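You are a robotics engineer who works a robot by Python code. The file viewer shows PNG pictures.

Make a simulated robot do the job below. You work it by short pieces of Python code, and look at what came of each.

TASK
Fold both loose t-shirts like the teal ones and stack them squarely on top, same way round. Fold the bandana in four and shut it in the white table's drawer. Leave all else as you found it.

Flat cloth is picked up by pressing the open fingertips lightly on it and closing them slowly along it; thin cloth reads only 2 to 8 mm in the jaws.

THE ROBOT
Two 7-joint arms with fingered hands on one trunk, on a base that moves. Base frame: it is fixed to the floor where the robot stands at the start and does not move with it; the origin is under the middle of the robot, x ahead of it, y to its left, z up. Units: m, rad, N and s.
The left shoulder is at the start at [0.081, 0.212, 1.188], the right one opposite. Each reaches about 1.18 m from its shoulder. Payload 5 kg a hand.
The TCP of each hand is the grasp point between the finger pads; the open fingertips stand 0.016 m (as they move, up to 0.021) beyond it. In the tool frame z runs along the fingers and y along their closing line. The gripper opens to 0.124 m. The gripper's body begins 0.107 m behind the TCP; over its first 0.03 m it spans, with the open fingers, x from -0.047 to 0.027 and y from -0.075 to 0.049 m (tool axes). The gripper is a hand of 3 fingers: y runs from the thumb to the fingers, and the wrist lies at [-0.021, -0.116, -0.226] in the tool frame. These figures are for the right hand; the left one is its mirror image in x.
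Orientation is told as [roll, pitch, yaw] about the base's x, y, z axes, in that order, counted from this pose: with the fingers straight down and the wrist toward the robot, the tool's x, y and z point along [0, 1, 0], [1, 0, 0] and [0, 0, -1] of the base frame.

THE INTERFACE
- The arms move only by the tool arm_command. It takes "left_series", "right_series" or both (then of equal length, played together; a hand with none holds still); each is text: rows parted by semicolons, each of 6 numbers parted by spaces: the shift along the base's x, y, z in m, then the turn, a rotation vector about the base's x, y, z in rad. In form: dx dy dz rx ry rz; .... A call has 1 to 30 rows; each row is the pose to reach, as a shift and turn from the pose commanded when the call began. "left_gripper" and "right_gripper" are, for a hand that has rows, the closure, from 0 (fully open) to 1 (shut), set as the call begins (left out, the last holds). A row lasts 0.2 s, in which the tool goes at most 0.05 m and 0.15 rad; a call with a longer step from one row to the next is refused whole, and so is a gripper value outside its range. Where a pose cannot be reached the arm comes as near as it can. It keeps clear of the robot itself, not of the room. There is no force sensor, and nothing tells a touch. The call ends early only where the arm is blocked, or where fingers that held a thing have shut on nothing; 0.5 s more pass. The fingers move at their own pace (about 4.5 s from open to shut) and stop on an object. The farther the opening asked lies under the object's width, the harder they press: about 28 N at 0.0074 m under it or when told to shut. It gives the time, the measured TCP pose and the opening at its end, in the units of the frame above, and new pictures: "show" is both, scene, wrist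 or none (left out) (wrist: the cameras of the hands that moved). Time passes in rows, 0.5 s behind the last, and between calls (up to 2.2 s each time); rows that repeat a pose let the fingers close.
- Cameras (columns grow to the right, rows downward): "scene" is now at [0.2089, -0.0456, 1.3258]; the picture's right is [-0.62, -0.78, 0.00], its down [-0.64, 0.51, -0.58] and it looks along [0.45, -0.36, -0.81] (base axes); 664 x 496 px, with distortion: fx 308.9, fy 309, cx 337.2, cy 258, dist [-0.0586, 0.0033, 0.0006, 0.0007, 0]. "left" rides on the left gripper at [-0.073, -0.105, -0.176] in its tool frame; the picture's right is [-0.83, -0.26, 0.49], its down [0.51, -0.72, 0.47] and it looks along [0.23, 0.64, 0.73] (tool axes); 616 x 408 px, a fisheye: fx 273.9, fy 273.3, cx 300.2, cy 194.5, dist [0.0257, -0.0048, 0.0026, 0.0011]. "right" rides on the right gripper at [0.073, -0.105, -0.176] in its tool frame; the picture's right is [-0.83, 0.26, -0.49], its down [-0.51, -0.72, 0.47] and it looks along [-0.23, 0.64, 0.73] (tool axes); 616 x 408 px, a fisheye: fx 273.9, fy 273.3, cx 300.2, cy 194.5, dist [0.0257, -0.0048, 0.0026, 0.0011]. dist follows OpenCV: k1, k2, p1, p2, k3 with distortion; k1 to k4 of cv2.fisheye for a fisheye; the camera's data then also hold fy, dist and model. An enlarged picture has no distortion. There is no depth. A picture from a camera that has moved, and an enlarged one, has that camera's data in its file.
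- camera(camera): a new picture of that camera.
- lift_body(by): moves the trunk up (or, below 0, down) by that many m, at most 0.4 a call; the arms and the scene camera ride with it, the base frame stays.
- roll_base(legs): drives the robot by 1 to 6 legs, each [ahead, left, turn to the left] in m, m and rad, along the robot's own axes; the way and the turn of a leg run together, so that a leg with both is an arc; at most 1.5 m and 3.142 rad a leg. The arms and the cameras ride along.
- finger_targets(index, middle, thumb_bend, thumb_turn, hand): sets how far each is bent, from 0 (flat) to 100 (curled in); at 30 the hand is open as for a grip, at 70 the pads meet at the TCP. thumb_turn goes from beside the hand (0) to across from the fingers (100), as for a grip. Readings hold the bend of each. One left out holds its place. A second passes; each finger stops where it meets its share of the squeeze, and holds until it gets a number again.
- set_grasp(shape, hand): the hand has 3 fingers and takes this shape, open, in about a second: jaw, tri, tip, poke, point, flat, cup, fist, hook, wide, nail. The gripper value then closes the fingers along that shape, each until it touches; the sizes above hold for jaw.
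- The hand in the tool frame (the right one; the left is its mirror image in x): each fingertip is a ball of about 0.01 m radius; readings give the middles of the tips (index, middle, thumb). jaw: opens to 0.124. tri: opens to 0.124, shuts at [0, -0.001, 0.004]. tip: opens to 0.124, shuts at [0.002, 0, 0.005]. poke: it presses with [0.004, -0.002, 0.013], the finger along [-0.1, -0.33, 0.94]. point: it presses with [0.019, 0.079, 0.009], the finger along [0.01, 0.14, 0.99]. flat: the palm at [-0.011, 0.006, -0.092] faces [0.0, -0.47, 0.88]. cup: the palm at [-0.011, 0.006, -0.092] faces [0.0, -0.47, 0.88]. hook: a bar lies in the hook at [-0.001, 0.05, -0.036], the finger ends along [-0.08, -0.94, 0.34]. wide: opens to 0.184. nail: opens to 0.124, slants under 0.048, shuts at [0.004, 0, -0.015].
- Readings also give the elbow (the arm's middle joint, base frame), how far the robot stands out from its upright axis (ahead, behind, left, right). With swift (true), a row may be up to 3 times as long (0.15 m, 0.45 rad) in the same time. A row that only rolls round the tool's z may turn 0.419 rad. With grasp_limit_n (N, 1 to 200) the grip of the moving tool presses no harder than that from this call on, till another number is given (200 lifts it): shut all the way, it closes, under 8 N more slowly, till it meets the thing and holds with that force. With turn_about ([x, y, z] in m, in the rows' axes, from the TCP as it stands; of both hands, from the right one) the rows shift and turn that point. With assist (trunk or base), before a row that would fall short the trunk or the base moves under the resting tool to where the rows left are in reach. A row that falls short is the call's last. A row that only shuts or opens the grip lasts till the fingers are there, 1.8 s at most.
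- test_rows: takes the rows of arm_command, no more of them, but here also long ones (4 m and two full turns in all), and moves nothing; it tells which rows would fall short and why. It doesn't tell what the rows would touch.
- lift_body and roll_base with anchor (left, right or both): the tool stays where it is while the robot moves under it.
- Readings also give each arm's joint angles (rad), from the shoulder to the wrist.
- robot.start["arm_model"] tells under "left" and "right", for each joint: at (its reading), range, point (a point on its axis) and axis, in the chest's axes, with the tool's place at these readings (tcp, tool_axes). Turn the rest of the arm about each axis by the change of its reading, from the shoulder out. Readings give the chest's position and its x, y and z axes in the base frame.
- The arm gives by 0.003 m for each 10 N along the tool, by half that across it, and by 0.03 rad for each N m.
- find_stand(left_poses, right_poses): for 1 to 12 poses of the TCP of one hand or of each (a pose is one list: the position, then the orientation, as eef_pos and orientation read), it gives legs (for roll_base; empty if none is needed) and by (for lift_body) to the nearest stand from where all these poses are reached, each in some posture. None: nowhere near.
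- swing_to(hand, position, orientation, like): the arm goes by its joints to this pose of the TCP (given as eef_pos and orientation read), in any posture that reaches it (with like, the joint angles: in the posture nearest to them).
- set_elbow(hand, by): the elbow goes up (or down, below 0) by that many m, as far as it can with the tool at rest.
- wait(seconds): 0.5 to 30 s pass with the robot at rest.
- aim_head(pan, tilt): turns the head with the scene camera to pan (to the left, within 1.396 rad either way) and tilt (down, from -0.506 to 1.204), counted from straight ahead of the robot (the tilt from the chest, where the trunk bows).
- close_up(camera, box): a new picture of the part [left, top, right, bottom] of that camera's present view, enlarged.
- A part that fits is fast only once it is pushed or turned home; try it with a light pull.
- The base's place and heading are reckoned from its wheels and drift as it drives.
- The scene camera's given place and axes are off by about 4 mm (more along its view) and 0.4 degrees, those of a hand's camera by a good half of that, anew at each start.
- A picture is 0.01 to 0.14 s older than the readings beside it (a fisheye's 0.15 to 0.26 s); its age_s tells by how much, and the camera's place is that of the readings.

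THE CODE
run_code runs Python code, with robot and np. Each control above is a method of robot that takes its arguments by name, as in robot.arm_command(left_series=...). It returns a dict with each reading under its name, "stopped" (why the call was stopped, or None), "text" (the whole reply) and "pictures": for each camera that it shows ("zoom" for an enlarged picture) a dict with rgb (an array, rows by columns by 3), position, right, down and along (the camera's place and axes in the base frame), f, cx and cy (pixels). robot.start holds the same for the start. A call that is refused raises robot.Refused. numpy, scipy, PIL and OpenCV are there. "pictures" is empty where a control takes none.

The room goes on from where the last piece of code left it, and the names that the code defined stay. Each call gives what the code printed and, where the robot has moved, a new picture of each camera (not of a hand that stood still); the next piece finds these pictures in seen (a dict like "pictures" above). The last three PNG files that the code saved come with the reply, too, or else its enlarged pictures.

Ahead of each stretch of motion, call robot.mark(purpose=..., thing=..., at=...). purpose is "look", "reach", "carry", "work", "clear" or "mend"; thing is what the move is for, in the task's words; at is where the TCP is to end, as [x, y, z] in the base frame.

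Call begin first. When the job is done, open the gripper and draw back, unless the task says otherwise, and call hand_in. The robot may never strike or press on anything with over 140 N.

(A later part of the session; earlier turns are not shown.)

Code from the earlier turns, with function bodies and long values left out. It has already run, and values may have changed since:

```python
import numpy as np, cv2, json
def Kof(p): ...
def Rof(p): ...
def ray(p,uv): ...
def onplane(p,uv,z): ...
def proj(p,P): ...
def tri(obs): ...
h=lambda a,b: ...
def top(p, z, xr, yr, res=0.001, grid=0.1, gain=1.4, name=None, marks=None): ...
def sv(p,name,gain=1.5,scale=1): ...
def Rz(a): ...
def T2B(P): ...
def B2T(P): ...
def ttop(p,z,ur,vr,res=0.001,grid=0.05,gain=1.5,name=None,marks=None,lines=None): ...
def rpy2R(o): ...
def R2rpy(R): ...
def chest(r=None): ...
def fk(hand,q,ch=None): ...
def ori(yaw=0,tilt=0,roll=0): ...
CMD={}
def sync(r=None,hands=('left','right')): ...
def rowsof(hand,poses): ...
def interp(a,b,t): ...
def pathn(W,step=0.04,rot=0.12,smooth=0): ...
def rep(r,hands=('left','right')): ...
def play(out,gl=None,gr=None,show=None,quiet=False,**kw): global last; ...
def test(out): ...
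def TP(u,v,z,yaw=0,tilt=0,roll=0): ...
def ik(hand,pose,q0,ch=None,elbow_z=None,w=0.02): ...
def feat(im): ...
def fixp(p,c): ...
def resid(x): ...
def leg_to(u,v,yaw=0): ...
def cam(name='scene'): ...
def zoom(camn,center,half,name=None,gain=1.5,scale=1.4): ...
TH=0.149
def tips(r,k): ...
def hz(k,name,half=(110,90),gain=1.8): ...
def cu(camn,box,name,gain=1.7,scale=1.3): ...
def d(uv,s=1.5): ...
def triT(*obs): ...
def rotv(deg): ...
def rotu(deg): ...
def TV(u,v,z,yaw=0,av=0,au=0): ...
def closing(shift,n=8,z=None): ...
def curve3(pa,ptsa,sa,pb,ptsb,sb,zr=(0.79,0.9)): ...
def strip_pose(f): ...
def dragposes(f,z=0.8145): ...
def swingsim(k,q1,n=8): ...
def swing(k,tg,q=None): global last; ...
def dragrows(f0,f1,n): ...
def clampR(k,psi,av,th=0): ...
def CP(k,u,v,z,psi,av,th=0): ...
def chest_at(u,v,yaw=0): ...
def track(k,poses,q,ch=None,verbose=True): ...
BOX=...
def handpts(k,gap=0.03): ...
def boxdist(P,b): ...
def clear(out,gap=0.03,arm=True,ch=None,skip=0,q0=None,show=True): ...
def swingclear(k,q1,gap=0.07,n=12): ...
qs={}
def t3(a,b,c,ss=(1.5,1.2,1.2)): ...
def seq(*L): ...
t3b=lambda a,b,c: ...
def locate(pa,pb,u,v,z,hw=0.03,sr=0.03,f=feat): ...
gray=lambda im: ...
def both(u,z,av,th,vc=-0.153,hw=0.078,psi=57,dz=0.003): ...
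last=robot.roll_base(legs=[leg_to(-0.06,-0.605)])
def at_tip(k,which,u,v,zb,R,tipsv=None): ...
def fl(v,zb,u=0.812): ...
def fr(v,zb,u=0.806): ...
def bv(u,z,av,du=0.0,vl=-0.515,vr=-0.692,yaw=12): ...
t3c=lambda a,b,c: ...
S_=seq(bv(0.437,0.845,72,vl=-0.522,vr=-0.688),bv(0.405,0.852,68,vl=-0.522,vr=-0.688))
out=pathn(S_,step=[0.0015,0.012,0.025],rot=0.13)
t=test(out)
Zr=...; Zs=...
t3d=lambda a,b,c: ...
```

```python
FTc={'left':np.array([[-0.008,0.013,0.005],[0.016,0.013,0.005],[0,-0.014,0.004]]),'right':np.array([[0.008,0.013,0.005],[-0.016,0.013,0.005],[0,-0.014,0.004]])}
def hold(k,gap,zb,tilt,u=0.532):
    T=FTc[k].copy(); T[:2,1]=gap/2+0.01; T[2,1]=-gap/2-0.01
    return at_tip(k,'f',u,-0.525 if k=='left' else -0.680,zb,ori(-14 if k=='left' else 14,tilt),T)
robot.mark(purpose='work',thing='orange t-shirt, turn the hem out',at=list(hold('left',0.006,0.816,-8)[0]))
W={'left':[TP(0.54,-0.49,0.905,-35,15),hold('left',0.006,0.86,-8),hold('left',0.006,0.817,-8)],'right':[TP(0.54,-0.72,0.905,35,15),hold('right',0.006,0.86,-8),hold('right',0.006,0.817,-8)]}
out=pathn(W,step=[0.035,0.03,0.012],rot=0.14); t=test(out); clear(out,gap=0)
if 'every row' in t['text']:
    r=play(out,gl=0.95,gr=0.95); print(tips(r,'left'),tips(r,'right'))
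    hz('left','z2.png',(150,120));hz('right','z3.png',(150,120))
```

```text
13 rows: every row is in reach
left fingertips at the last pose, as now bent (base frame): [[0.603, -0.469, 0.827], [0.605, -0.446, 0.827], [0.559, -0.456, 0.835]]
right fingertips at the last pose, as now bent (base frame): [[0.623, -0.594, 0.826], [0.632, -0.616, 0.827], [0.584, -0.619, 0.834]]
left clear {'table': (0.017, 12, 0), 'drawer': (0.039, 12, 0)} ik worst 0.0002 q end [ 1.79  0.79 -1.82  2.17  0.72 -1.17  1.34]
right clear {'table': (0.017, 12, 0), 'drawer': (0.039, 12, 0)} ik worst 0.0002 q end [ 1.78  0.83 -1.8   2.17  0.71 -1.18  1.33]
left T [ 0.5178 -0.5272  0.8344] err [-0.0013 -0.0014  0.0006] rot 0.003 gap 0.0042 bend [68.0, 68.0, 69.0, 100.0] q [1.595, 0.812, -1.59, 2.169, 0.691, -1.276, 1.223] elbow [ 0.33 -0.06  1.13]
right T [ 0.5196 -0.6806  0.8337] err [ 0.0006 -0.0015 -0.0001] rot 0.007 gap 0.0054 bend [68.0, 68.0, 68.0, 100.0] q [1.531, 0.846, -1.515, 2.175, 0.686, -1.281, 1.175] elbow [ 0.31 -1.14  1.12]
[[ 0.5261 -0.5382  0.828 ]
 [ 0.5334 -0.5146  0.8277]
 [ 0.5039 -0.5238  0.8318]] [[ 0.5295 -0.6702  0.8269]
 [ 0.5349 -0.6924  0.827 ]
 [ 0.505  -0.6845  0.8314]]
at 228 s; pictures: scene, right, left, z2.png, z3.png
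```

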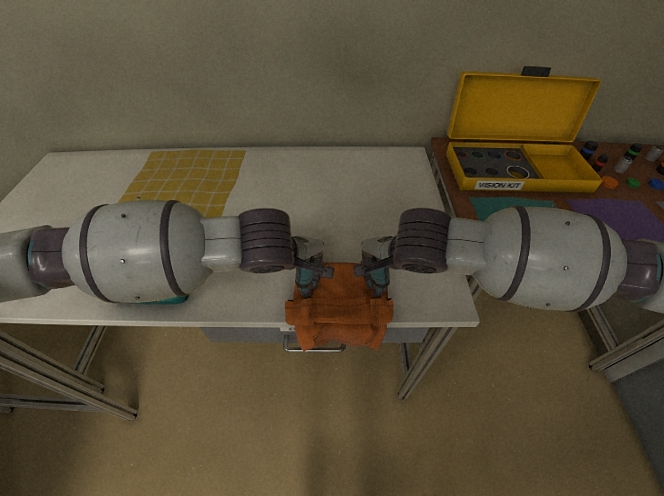

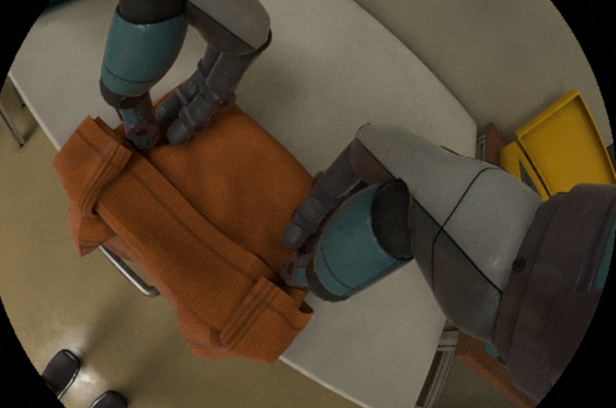

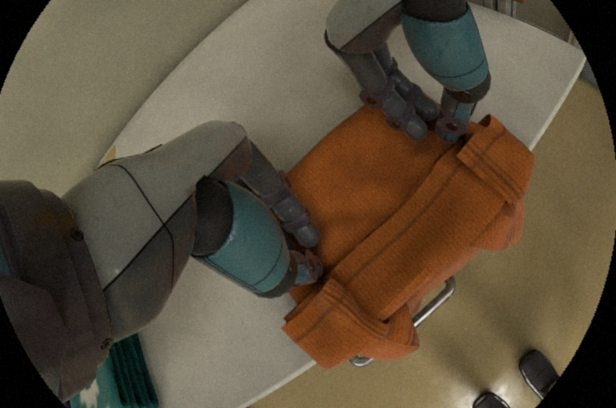

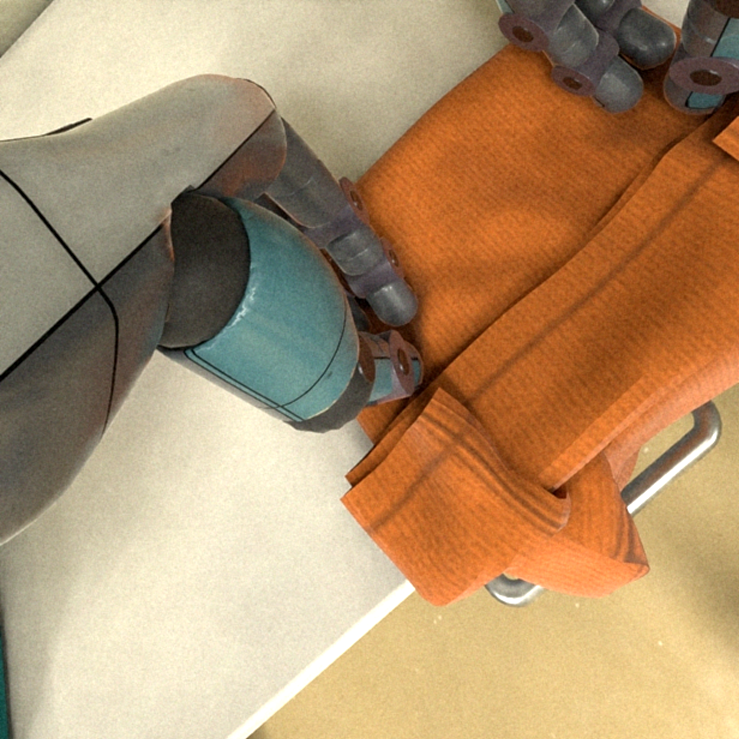

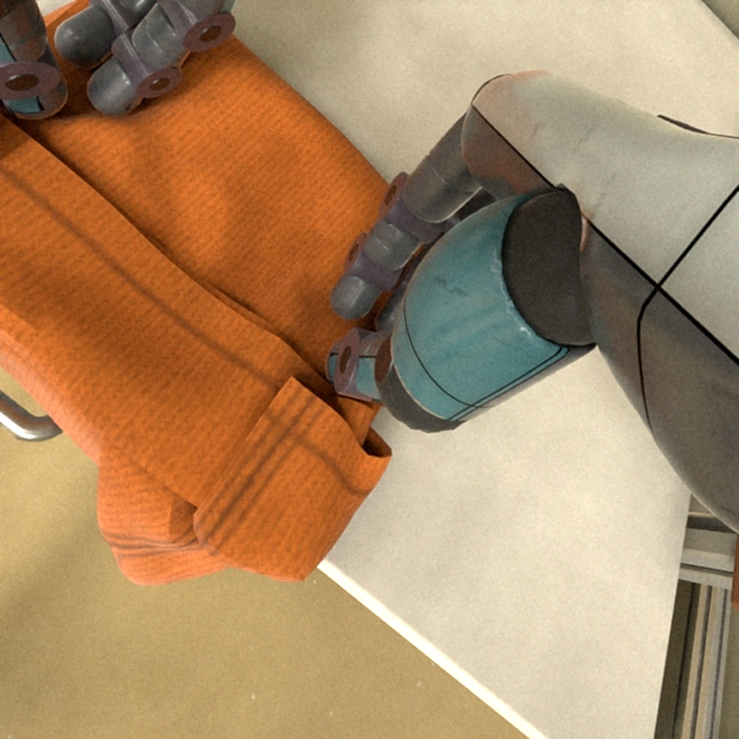

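```python
def openrows(g0,g1,t0,t1,zb=0.8085):
    n=int(np.ceil((g1-g0)/0.0055)); out={k:[] for k in ('left','right')}
    for i in range(1,n+1):
        for k in out: out[k].append(hold(k,min(g1,g0+0.0055*i),zb,t0+(t1-t0)*i/n))
    return out
out=openrows(0.005,0.075,-12,-12); o2=openrows(0.075,0.124,-12,-2)
t=test({k:out[k]+o2[k] for k in out})
if 'every row' in t['text']:
    r=play(out,gl=1-0.075/0.124,gr=1-0.075/0.124); print(tips(r,'left'),tips(r,'right'))
    hz('left','z2.png',(170,140));hz('right','z3.png',(170,140))
```

```text
22 rows: every row is in reach
left fingertips at the last pose, as now bent (base frame): [[0.535, -0.463, 0.821], [0.538, -0.438, 0.821], [0.51, -0.451, 0.823]]
right fingertips at the last pose, as now bent (base frame): [[0.559, -0.62, 0.822], [0.569, -0.642, 0.82], [0.538, -0.638, 0.823]]
left T [ 0.4866 -0.5192  0.8347] err [-0.0002 -0.0013  0.0014] rot 0.005 gap 0.073 bend [46.0, 46.0, 47.0, 99.0] q [1.602, 0.829, -1.602, 2.211, 0.747, -1.316, 1.229] elbow [ 0.32 -0.06  1.13]
right T [ 0.4876 -0.688   0.835 ] err [ 0.0007 -0.0008  0.0017] rot 0.009 gap 0.0736 bend [46.0, 47.0, 46.0, 100.0] q [1.534, 0.864, -1.527, 2.222, 0.735, -1.33, 1.192] elbow [ 0.31 -1.15  1.12]
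[[ 0.5289 -0.5376  0.8196]
 [ 0.5333 -0.5144  0.8212]
 [ 0.4394 -0.508   0.8411]] [[ 0.5278 -0.6684  0.8204]
 [ 0.5339 -0.6925  0.8213]
 [ 0.4413 -0.699   0.8424]]
at 232 s; pictures: scene, right, left, z2.png, z3.png
```

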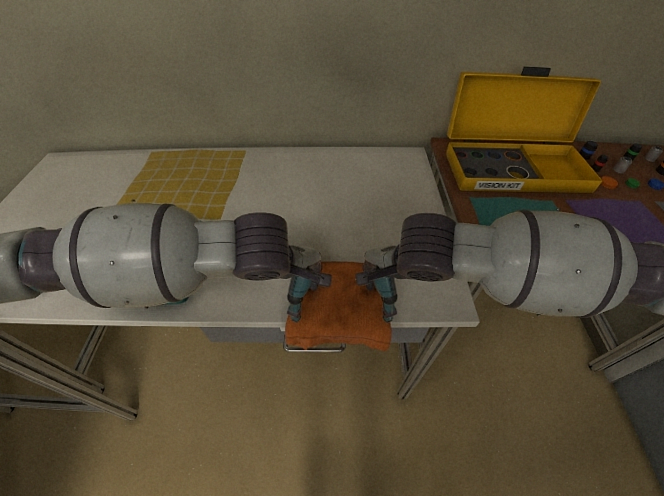

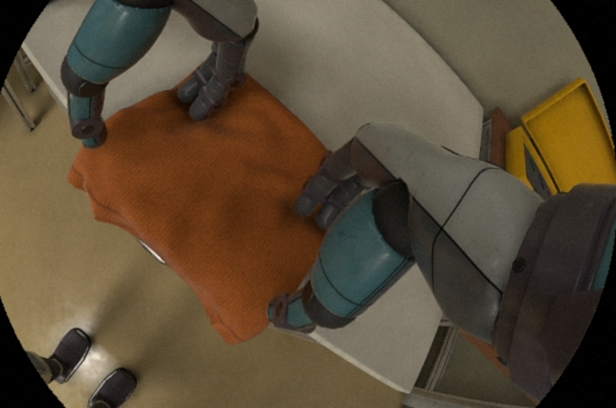

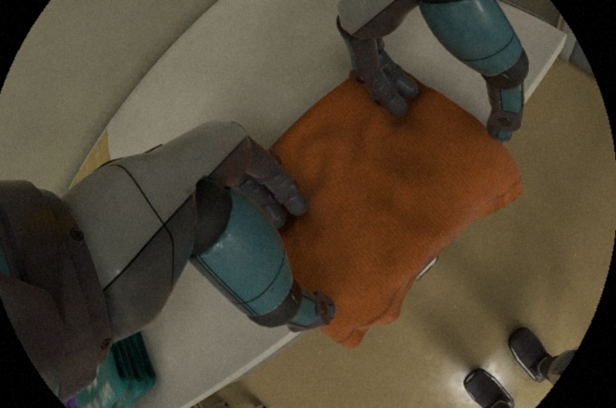

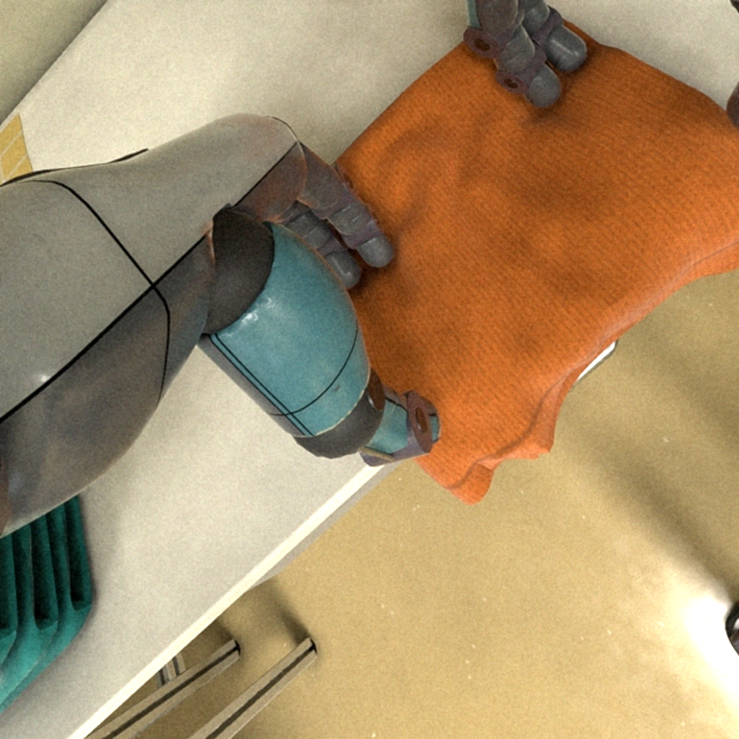

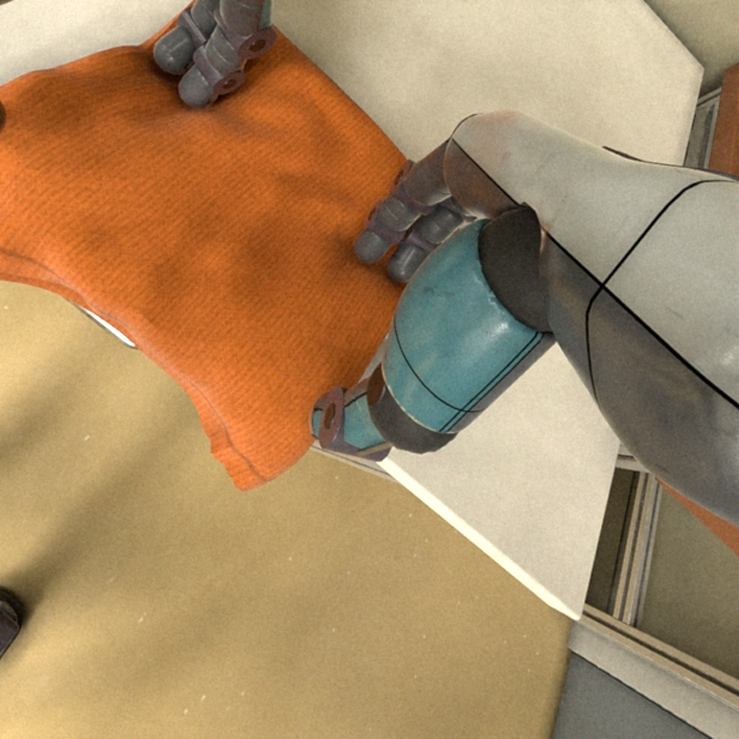

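```python
robot.mark(purpose='reach',thing='orange t-shirt, folded, open end',at=list(T2B([0.40,-0.44,0.785])))
out=pathn({'left':[TP(0.487,-0.517,0.865,-16,-10),TP(0.47,-0.42,0.95,-50,25)]},step=[0.015,0.035],rot=0.14,smooth=1); t=test(out)
if 'every row' in t['text']:
    r=play(out,gl=0.4)
    tL=CP('left',0.385,-0.40,0.905,60,0,32)
    q,e,er,el=ik('left',tL,np.array([1.68,1.47,-2.18,2.18,0.78,0.79,0.09]),w=0.02); swingclear('left',q); swingsim('left',q,5)
```

```text
10 rows: every row is in reach
left fingertips at the last pose, as now bent (base frame): [[0.547, -0.397, 0.966], [0.562, -0.379, 0.966], [0.487, -0.333, 0.928]]
left T [ 0.4694 -0.421   0.951 ] err [-0.0005 -0.0011  0.001 ] rot 0.002 gap 0.0736 bend [46.0, 46.0, 47.0, 99.0] q [1.641, 1.424, -1.649, 2.368, 0.806, -0.255, 0.454] elbow [0.1  0.08 1.23]
left swing clear {'table': (0.074, 8, 2)}
0.0 tcp [ 0.47  -0.42   0.951] wrist [ 0.36 -0.25  1.11] elbow [0.1  0.08 1.23] z-axis [ 0.27 -0.32 -0.91]
0.25 tcp [ 0.454 -0.429  0.932] wrist [ 0.35 -0.24  1.06] elbow [0.09 0.08 1.23] z-axis [ 0.29 -0.45 -0.84]
0.5 tcp [ 0.434 -0.428  0.918] wrist [ 0.33 -0.22  1.01] elbow [0.08 0.08 1.23] z-axis [ 0.32 -0.57 -0.76]
0.75 tcp [ 0.411 -0.419  0.909] wrist [ 0.31 -0.19  0.97] elbow [0.08 0.08 1.23] z-axis [ 0.37 -0.66 -0.65]
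1.0 tcp [ 0.385 -0.4    0.905] wrist [ 0.28 -0.17  0.93] elbow [0.07 0.09 1.22] z-axis [ 0.42 -0.73 -0.53]
at 235 s; pictures: scene, left
```

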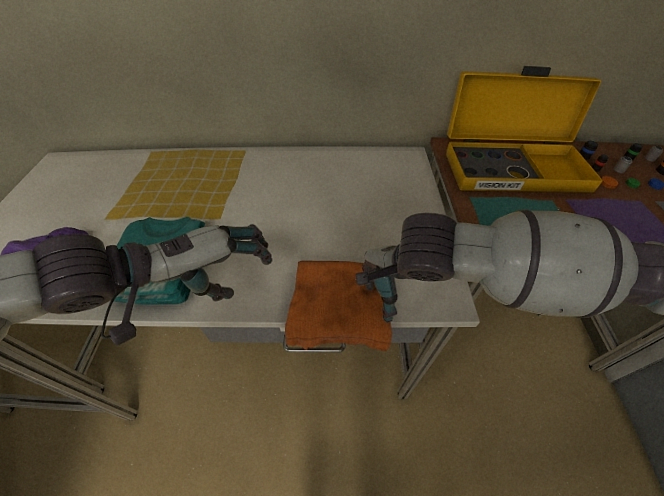

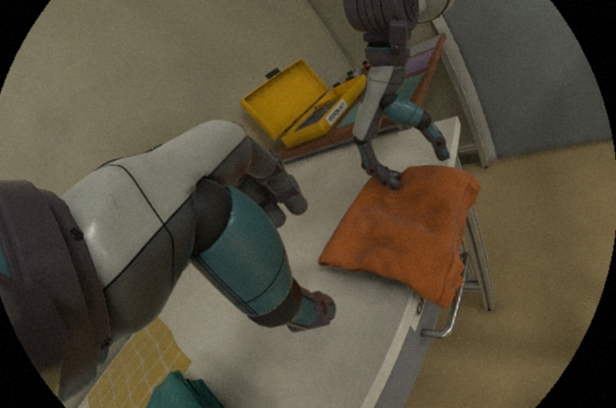

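```python
swing('left',tL,q)
out=pathn({'left':[CP('left',0.385,-0.41,0.83,60,8,28),CP('left',0.40,-0.44,0.785,60,25,22)]},step=0.03,rot=0.12,smooth=1); clear(out,gap=0.074)
r=play(out)
Zs=zoom('scene',[0.44,-0.60,0.79],(80,60),'z1.png',1.6,1.5)
Zl=hz('left','z2.png',(130,110)); Zr=zoom('right',[0.42,-0.6,0.78],(140,140),'z3.png',1.6,1.2)
```

```text
left T [ 0.3853 -0.3997  0.9052] err [0. 0. 0.] rot 0.000 gap 0.0736 bend [46.0, 46.0, 47.0, 99.0] q [1.548, 1.461, -2.039, 2.173, 0.775, 0.77, 0.094] elbow [0.07 0.09 1.22]
left clear {'table': (0.034, 5, 2), 'drawer': (0.029, 6, 2), 'handle': (0.045, 6, 2)} ik worst 0.0 q end [ 1.26  1.05 -2.    1.71  0.73  1.35 -0.39]
left T [ 0.4002 -0.4406  0.7845] err [ 0.0003 -0.0005 -0.0005] rot 0.003 gap 0.0736 bend [46.0, 46.0, 47.0, 99.0] q [1.288, 1.042, -2.037, 1.714, 0.744, 1.363, -0.41] elbow [0.19 0.01 1.08]
at 239 s; pictures: scene, left, z1.png, z2.png, z3.png
```

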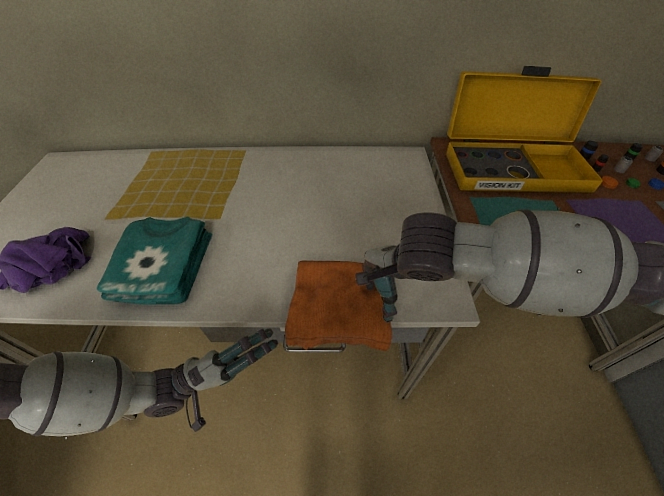

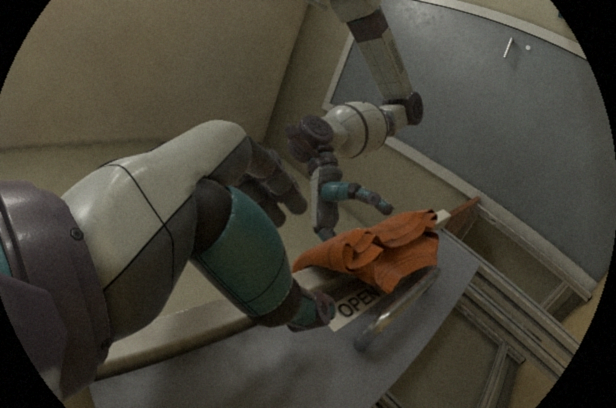

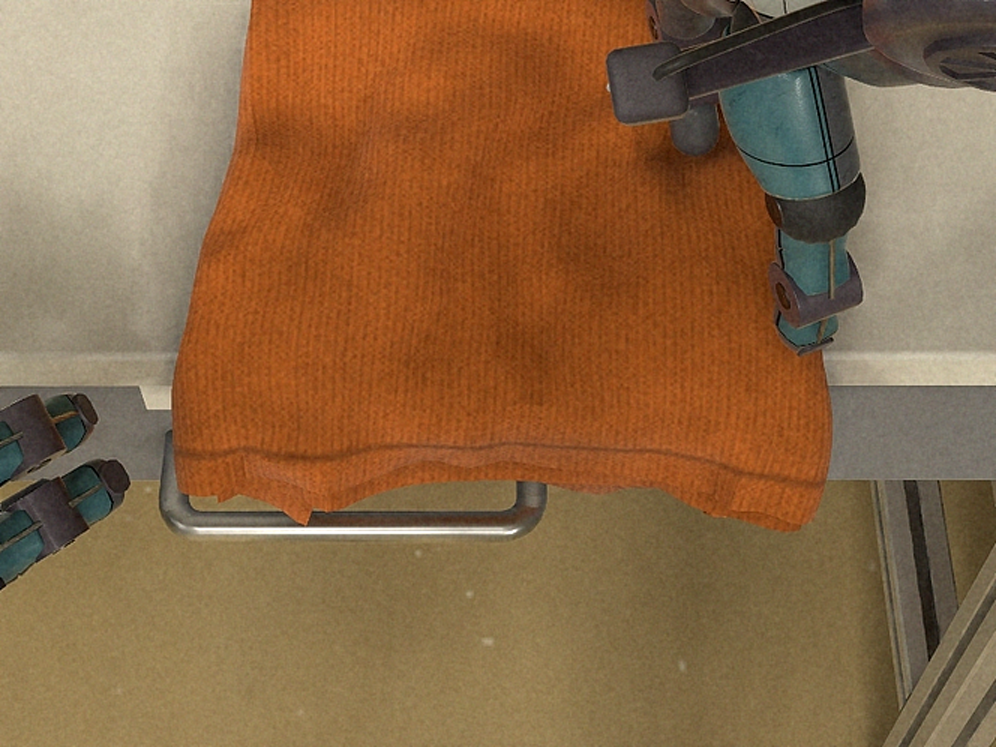

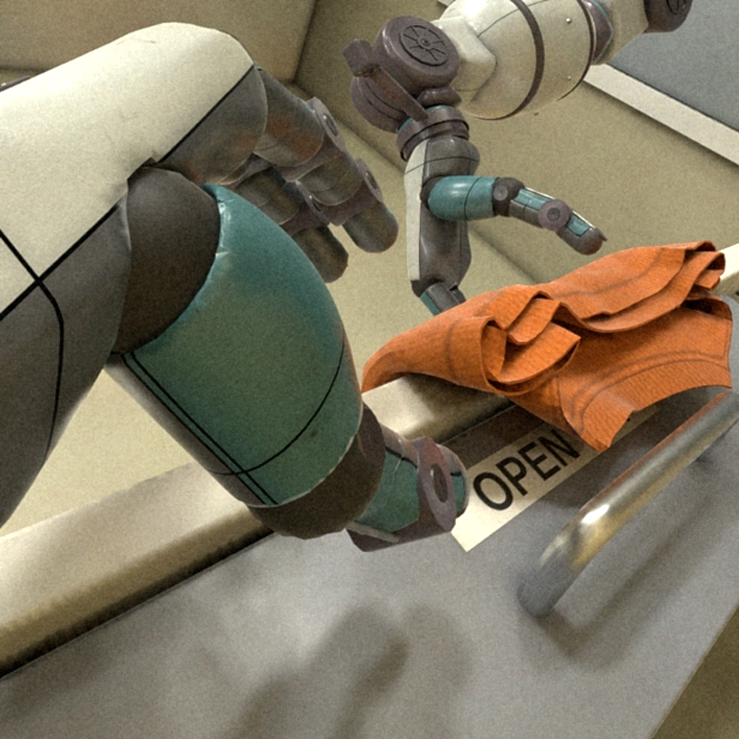

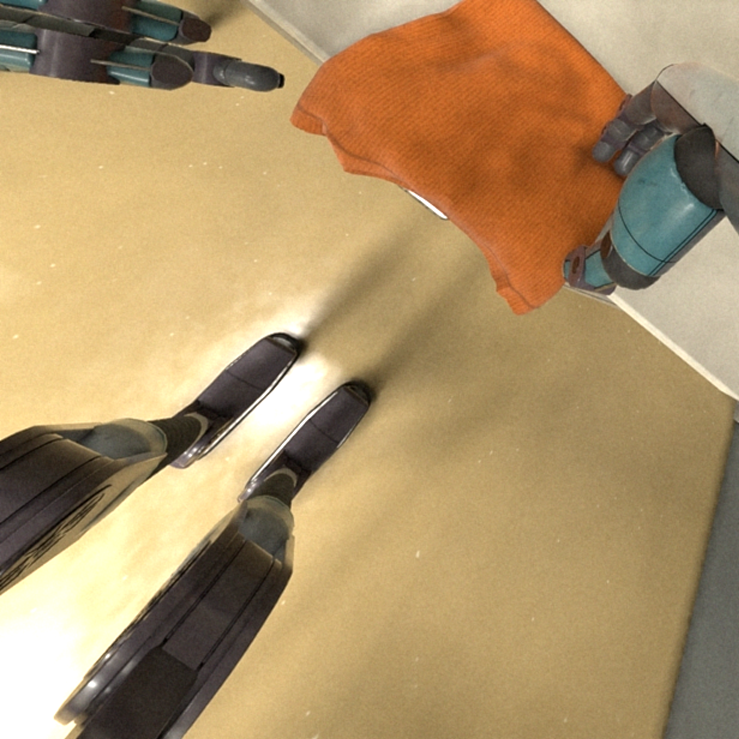

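```python
print('hem L top',t3((192,497),(291,121),(484,318)))
print('hem L low',t3((219,502),None,(497,390)))
print('flap end',t3((306,524),(345,170),(579,338)))
print('hem R',t3((800,528),(522,313),(724,262)))
print('L at edge',t3((172,385),None,(408,372)))
for nm,uv in (('neckL',(601,452)),('shoulder',(560,388)),('low fold',(520,408)),('neckR',(731,385))):
    print(nm,[B2T(Zl['position']+ray(Zl,d(uv,1.2))[0]*t).round(3) for t in (0.22,0.25,0.28,0.31,0.34)])
print(tips(last,'left'))
```

```text
hem L top (array([ 0.4004, -0.4902,  0.7751]), array([0.0013, 0.0016, 0.0003]))
hem L low (array([ 0.4129, -0.4917,  0.7525]), array([0.0077, 0.0077]))
flap end (array([ 0.3999, -0.5283,  0.7514]), array([0.0012, 0.0017, 0.0026]))
hem R (array([ 0.4008, -0.7079,  0.7558]), array([0.0029, 0.0037, 0.0052]))
L at edge (array([ 0.4369, -0.4803,  0.788 ]), array([0.0018, 0.0018]))
neckL [array([ 0.397, -0.476,  0.713]), array([ 0.415, -0.499,  0.717]), array([ 0.433, -0.523,  0.721]), array([ 0.452, -0.546,  0.724]), array([ 0.47 , -0.57 ,  0.728])]
shoulder [array([ 0.39 , -0.476,  0.734]), array([ 0.407, -0.5  ,  0.74 ]), array([ 0.424, -0.524,  0.747]), array([ 0.442, -0.547,  0.754]), array([ 0.459, -0.571,  0.76 ])]
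low fold [array([ 0.4  , -0.467,  0.738]), array([ 0.419, -0.49 ,  0.746]), array([ 0.437, -0.512,  0.753]), array([ 0.456, -0.534,  0.76 ]), array([ 0.474, -0.557,  0.768])]
neckR [array([ 0.364, -0.498,  0.699]), array([ 0.377, -0.525,  0.701]), array([ 0.391, -0.552,  0.703]), array([ 0.404, -0.579,  0.705]), array([ 0.418, -0.605,  0.707])]
[[ 0.3867 -0.4641  0.8247]
 [ 0.4046 -0.4514  0.8322]
 [ 0.4129 -0.4272  0.7395]]
at 239 s; pictures: none, as the robot has not moved
```

```python
FT6={'left':np.array([[-0.008,0.04,0.005],[0.016,0.04,0.005],[0,-0.041,0.0035]]),'right':np.array([[0.008,0.04,0.005],[-0.016,0.04,0.005],[0,-0.041,0.0035]])}
def thumb_at(k,u,v,z,av,th=20,psi=58): return at_tip(k,'t',u,v,z-0.01,clampR(k,psi,av,th),FT6[k])
W={'left':[thumb_at('left',0.438,-0.465,0.750,48),thumb_at('left',0.440,-0.495,0.752,48),thumb_at('left',0.440,-0.512,0.754,48)]}
BOX['drawer']=((0.455,1.0),(-0.80,-0.30),(0.66,0.778))
out=pathn(W,step=[0.012,0.01,0.006],rot=0.12); clear(out,gap=0.06); t=test(out)
if 'every row' in t['text']:
    r=play(out,gl=0.51); print(tips(r,'left'))
    Zs=zoom('scene',[0.44,-0.56,0.79],(60,45),'z1.png',1.6,1.3)
    Zl=hz('left','z2.png',(110,100))
```

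```text
left clear {'table': (0.013, 10, 2), 'drawer': (0.005, 7, 2), 'handle': (0.016, 10, 8)} ik worst 0.0 q end [ 1.23  0.85 -1.95  1.58  0.61  1.46 -0.73]
11 rows: every row is in reach
left fingertips at the last pose, as now bent (base frame): [[0.454, -0.494, 0.816], [0.465, -0.479, 0.831], [0.507, -0.452, 0.748]]
left T [ 0.4141 -0.5213  0.7844] err [-0.0002 -0.0002 -0.0004] rot 0.003 gap 0.06 bend [51.0, 50.0, 50.0, 100.0] q [1.232, 0.848, -1.95, 1.581, 0.614, 1.463, -0.728] elbow [ 0.24 -0.05  1.02]
[[ 0.3897 -0.5408  0.811 ]
 [ 0.4024 -0.5283  0.8265]
 [ 0.4397 -0.5118  0.7532]]
at 243 s; pictures: scene, left, z1.png, z2.png
```

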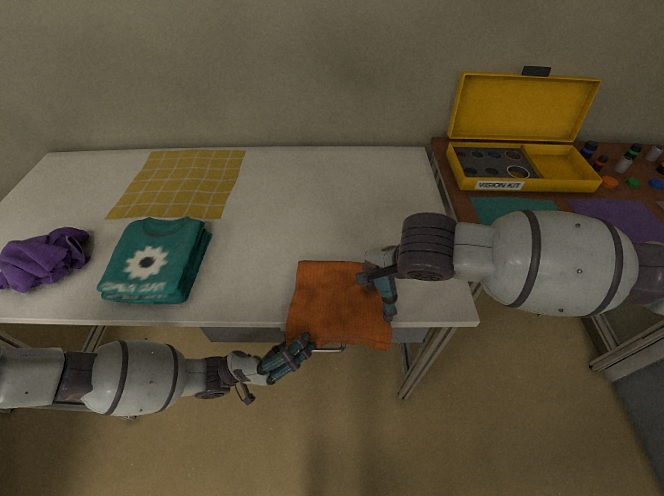

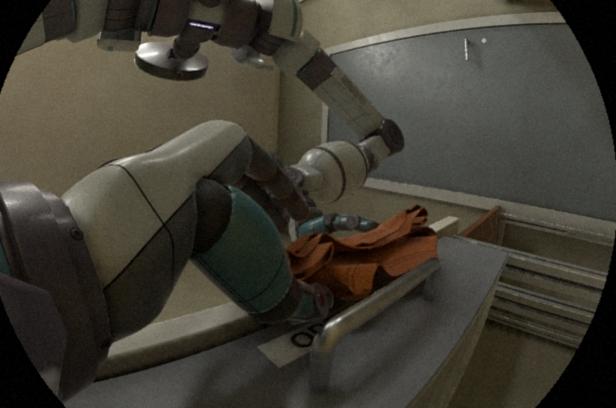

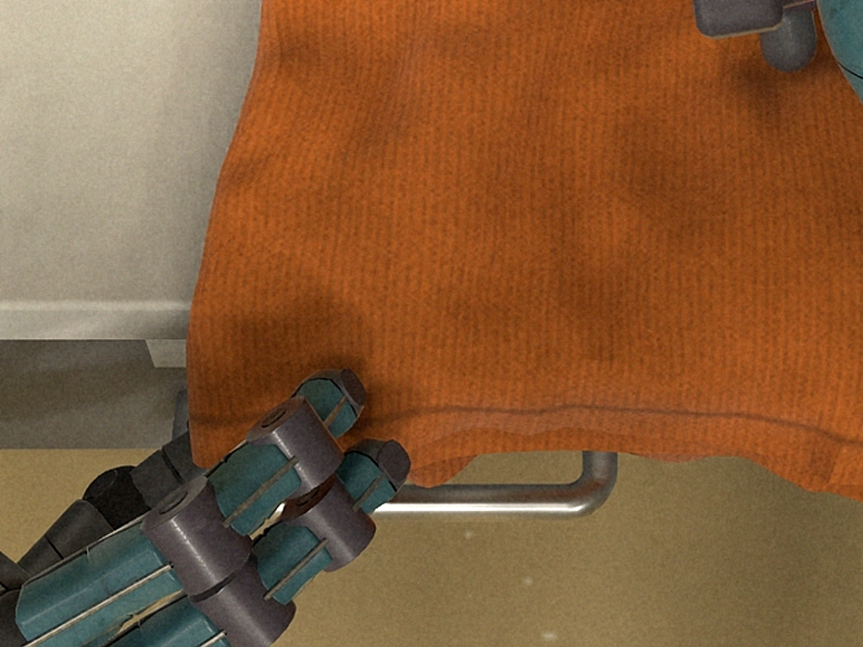

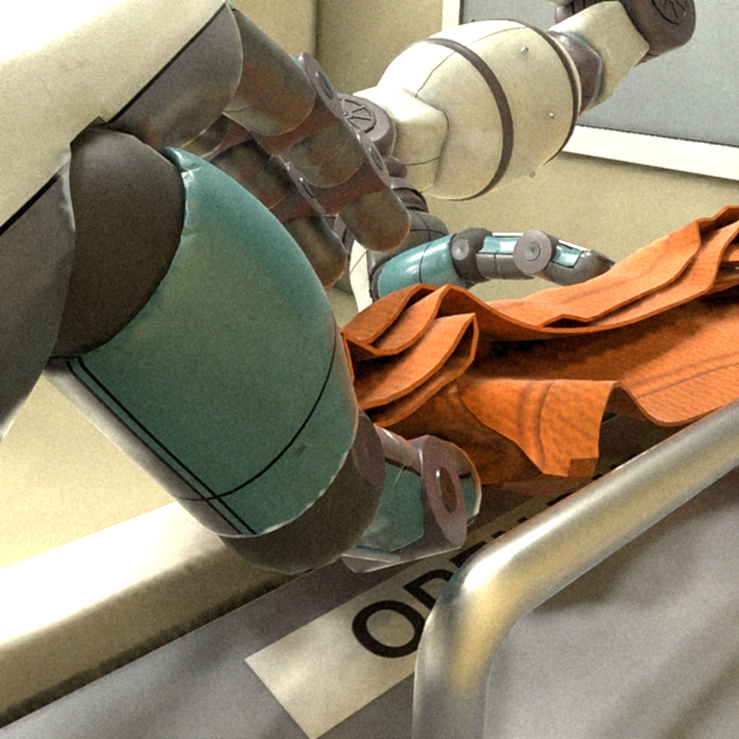

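```python
W={'left':[thumb_at('left',0.430,-0.508,0.764,40),thumb_at('left',0.419,-0.508,0.777,25)]}
out=pathn(W,step=0.005,rot=0.08); r=play(out); print(tips(r,'left'))
Zs=zoom('scene',[0.44,-0.56,0.79],(60,45),'z1.png',1.6,1.3)
Zl=hz('left','z2.png',(110,100),1.5); Zr=zoom('right',[0.41,-0.52,0.78],(60,60),'z3.png',1.6,1.2)
```

```text
left T [ 0.4063 -0.5176  0.8156] err [-0.0009 -0.0007  0.0002] rot 0.007 gap 0.06 bend [51.0, 50.0, 50.0, 100.0] q [1.285, 0.967, -2.0, 1.812, 0.826, 1.269, -0.522] elbow [ 0.21 -0.01  1.06]
[[ 0.3945 -0.5372  0.8496]
 [ 0.4122 -0.5246  0.8589]
 [ 0.4176 -0.508   0.7769]]
at 246 s; pictures: scene, left, z1.png, z2.png, z3.png
```

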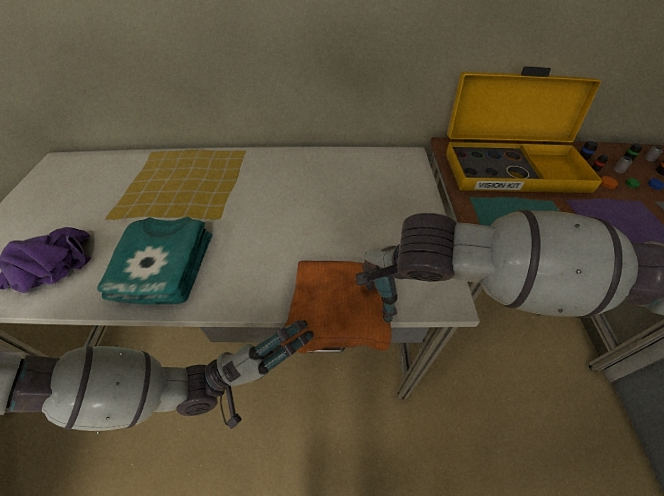

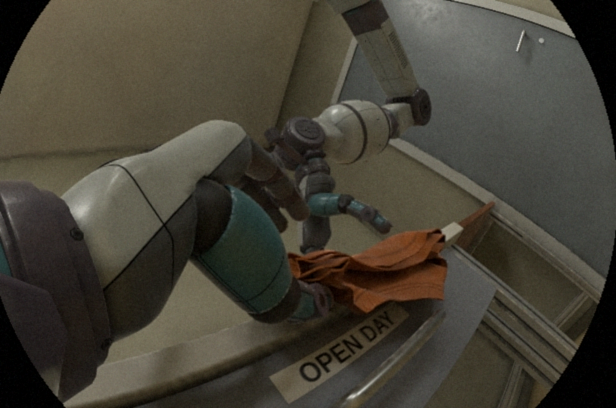

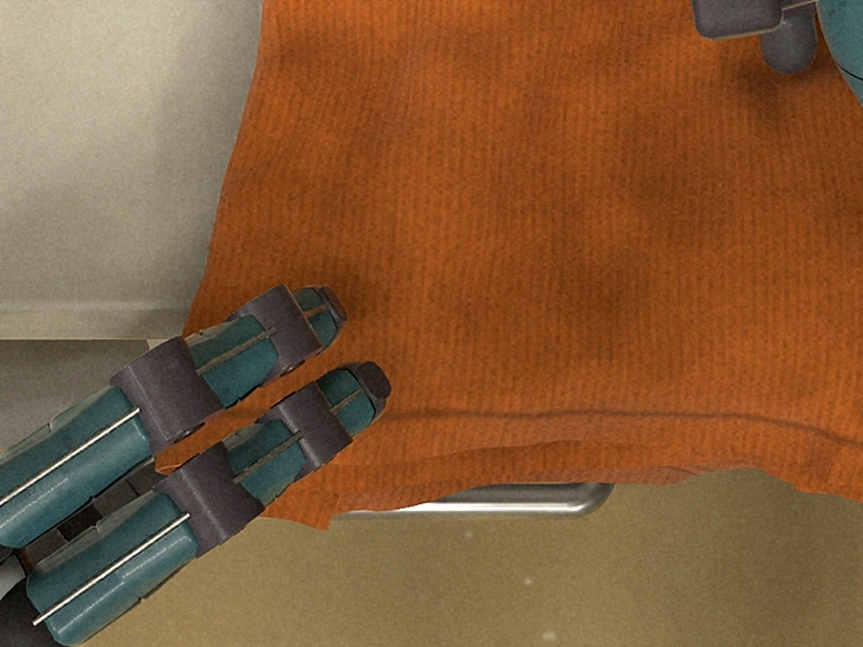

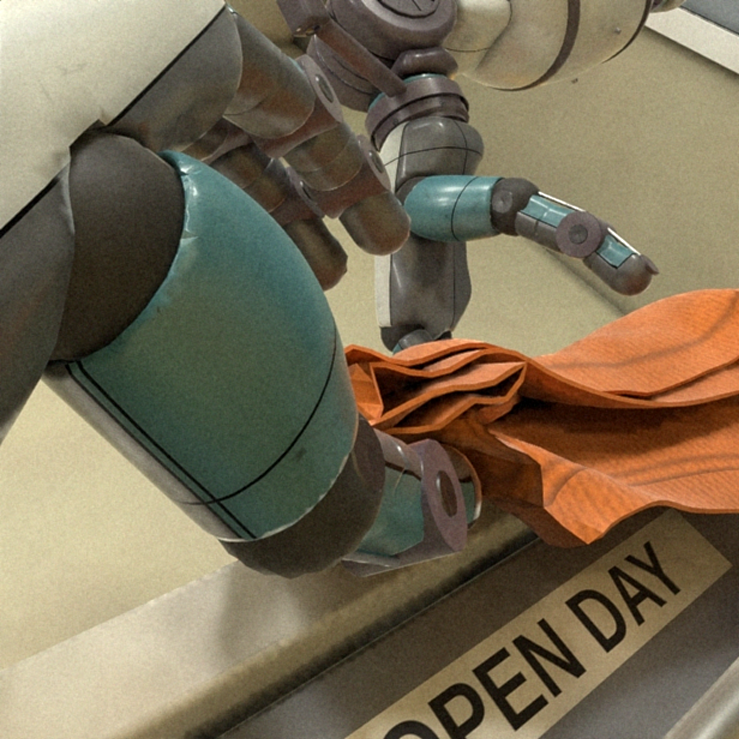

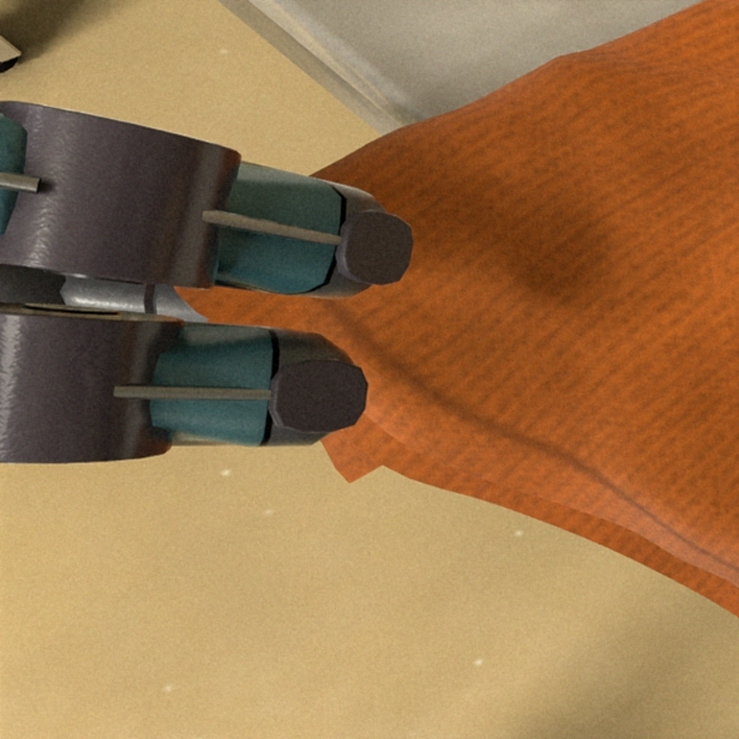

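```python
W={'left':[thumb_at('left',0.425,-0.511,0.767,28),thumb_at('left',0.425,-0.523,0.768,28),thumb_at('left',0.420,-0.525,0.778,22)]}
out=pathn(W,step=0.006,rot=0.08); r=play(out)
Zl=hz('left','z1.png',(110,100),1.5)
tg=CP('left',0.414,-0.526,0.795,58,20,20)
out=pathn({'left':[tg]},step=np.linalg.norm(tg[0]-CMD['left'][0])/11.5)
out['left']+=[(tg[0]+[0,0,0.0001],tg[1]),(tg[0]+[0,0,0.0002],tg[1])]
r=play(out,gl=1); print(tips(r,'left'))
Zl=hz('left','z2.png',(110,100),1.5); Zs=zoom('scene',[0.44,-0.60,0.79],(80,60),'z3.png',1.6,1.3)
```

```text
left T [ 0.4099 -0.5347  0.8166] err [-0.0004 -0.0007 -0.0004] rot 0.007 gap 0.06 bend [51.0, 50.0, 50.0, 100.0] q [1.272, 0.955, -1.977, 1.834, 0.862, 1.216, -0.508] elbow [ 0.22 -0.01  1.06]
left T [ 0.4128 -0.5264  0.7961] err [-0.0011 -0.0006  0.0009] rot 0.006 gap 0.0 bend [69.0, 70.0, 69.0, 100.0] q [1.267, 0.937, -1.995, 1.784, 0.869, 1.248, -0.473] elbow [ 0.22 -0.02  1.05]
[[ 0.4082 -0.536   0.7977]
 [ 0.4284 -0.5267  0.8065]
 [ 0.4188 -0.5247  0.7785]]
at 251 s; pictures: scene, left, z1.png, z2.png, z3.png
```

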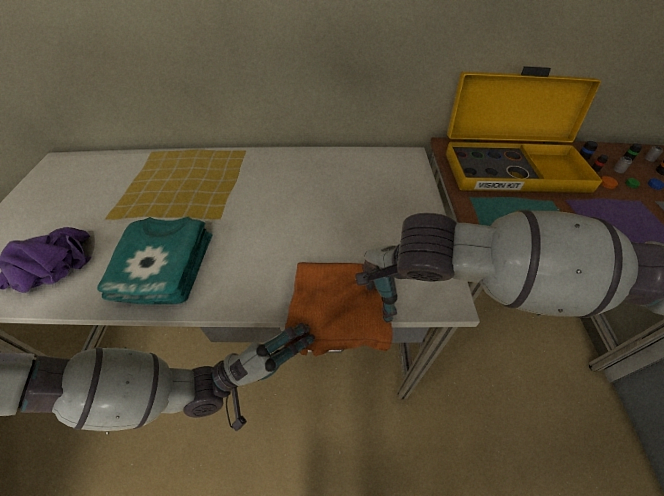

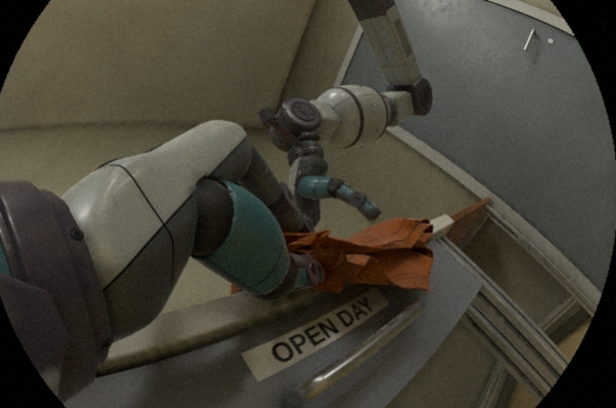

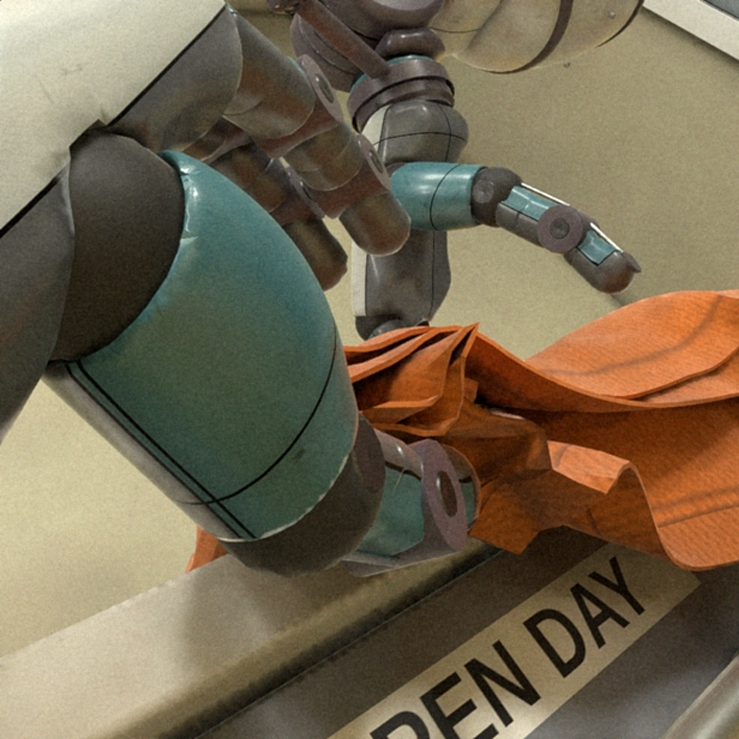

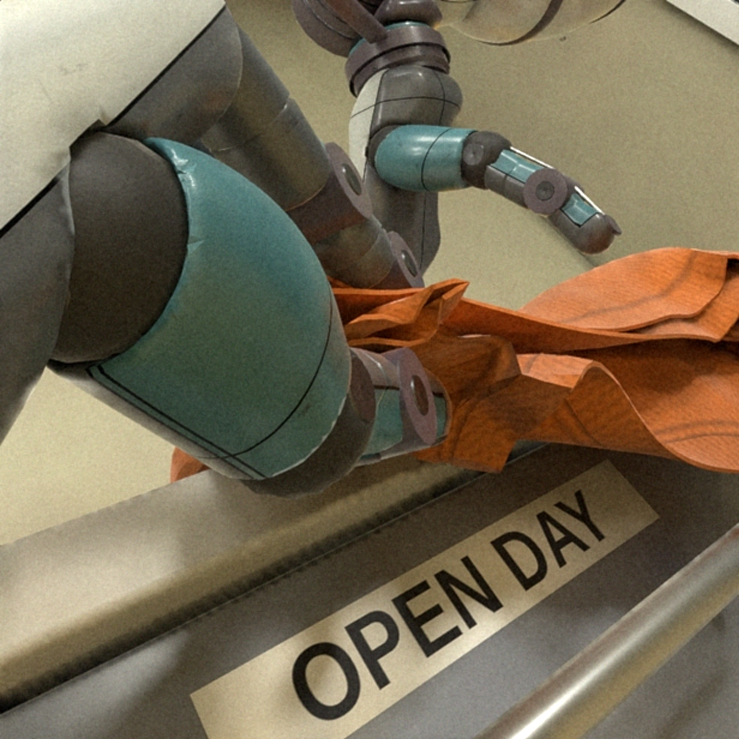

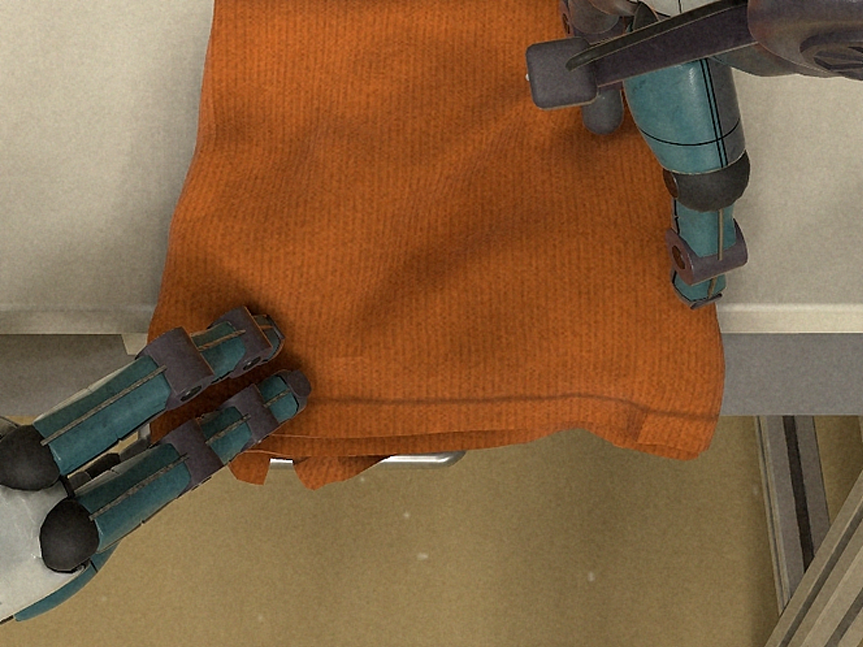

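```python
robot.mark(purpose='mend',thing='orange t-shirt, rucked corner',at=list(T2B([0.428,-0.52,0.835])))
pr_,Rr_=CMD['right']; sh=Rz(TH)@np.array([0.015,0,0])
out=pathn({'left':[CP('left',0.416,-0.524,0.83,58,0,20),CP('left',0.428,-0.520,0.836,58,0,20)],'right':[(pr_,Rr_),(pr_+sh,Rr_)]},step=[0.012,0.004],rot=0.12); clear({'left':out['left']},gap=0)
r=play(out)
Zl=hz('left','z1.png',(110,100),1.5)
# open with the thumb standing, then draw it out to the left
W={'left':[CP('left',0.428,-0.522,0.858,58,0,20),CP('left',0.425,-0.478,0.855,58,0,20),CP('left',0.405,-0.445,0.83,58,8,20),CP('left',0.405,-0.445,0.79,58,20,20)]}
out=pathn(W,step=[0.0028,0.008,0.02,0.02]); r=play(out,gl=0.55)
Zl=hz('left','z2.png',(130,110),1.5); Zs=zoom('scene',[0.46,-0.60,0.79],(80,60),'z3.png',1.6,1.3)
```

```text
left clear {'table': (0.011, 0, 1), 'drawer': (0.032, 0, 2)} ik worst 0.0 q end [ 1.37  1.05 -2.01  1.97  1.06  1.01 -0.27]
left T [ 0.4278 -0.5204  0.8357] err [-0.0002 -0.0005 -0.0003] rot 0.006 gap 0.0 bend [69.0, 70.0, 69.0, 100.0] q [1.367, 1.054, -2.004, 1.976, 1.065, 1.004, -0.274] elbow [0.2  0.01 1.1 ]
right T [ 0.5013 -0.6883  0.8348] err [-0.0005 -0.0013  0.0015] rot 0.006 gap 0.0736 bend [46.0, 46.0, 46.0, 100.0] q [1.553, 0.855, -1.534, 2.19, 0.756, -1.312, 1.175] elbow [ 0.31 -1.15  1.13]
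left T [ 0.4043 -0.4454  0.7905] err [-0.0006 -0.0005  0.0005] rot 0.005 gap 0.056 bend [52.0, 52.0, 52.0, 100.0] q [1.285, 1.038, -2.037, 1.735, 0.803, 1.358, -0.379] elbow [0.19 0.01 1.08]
at 257 s; pictures: scene, right, left, z1.png, z2.png, z3.png
```

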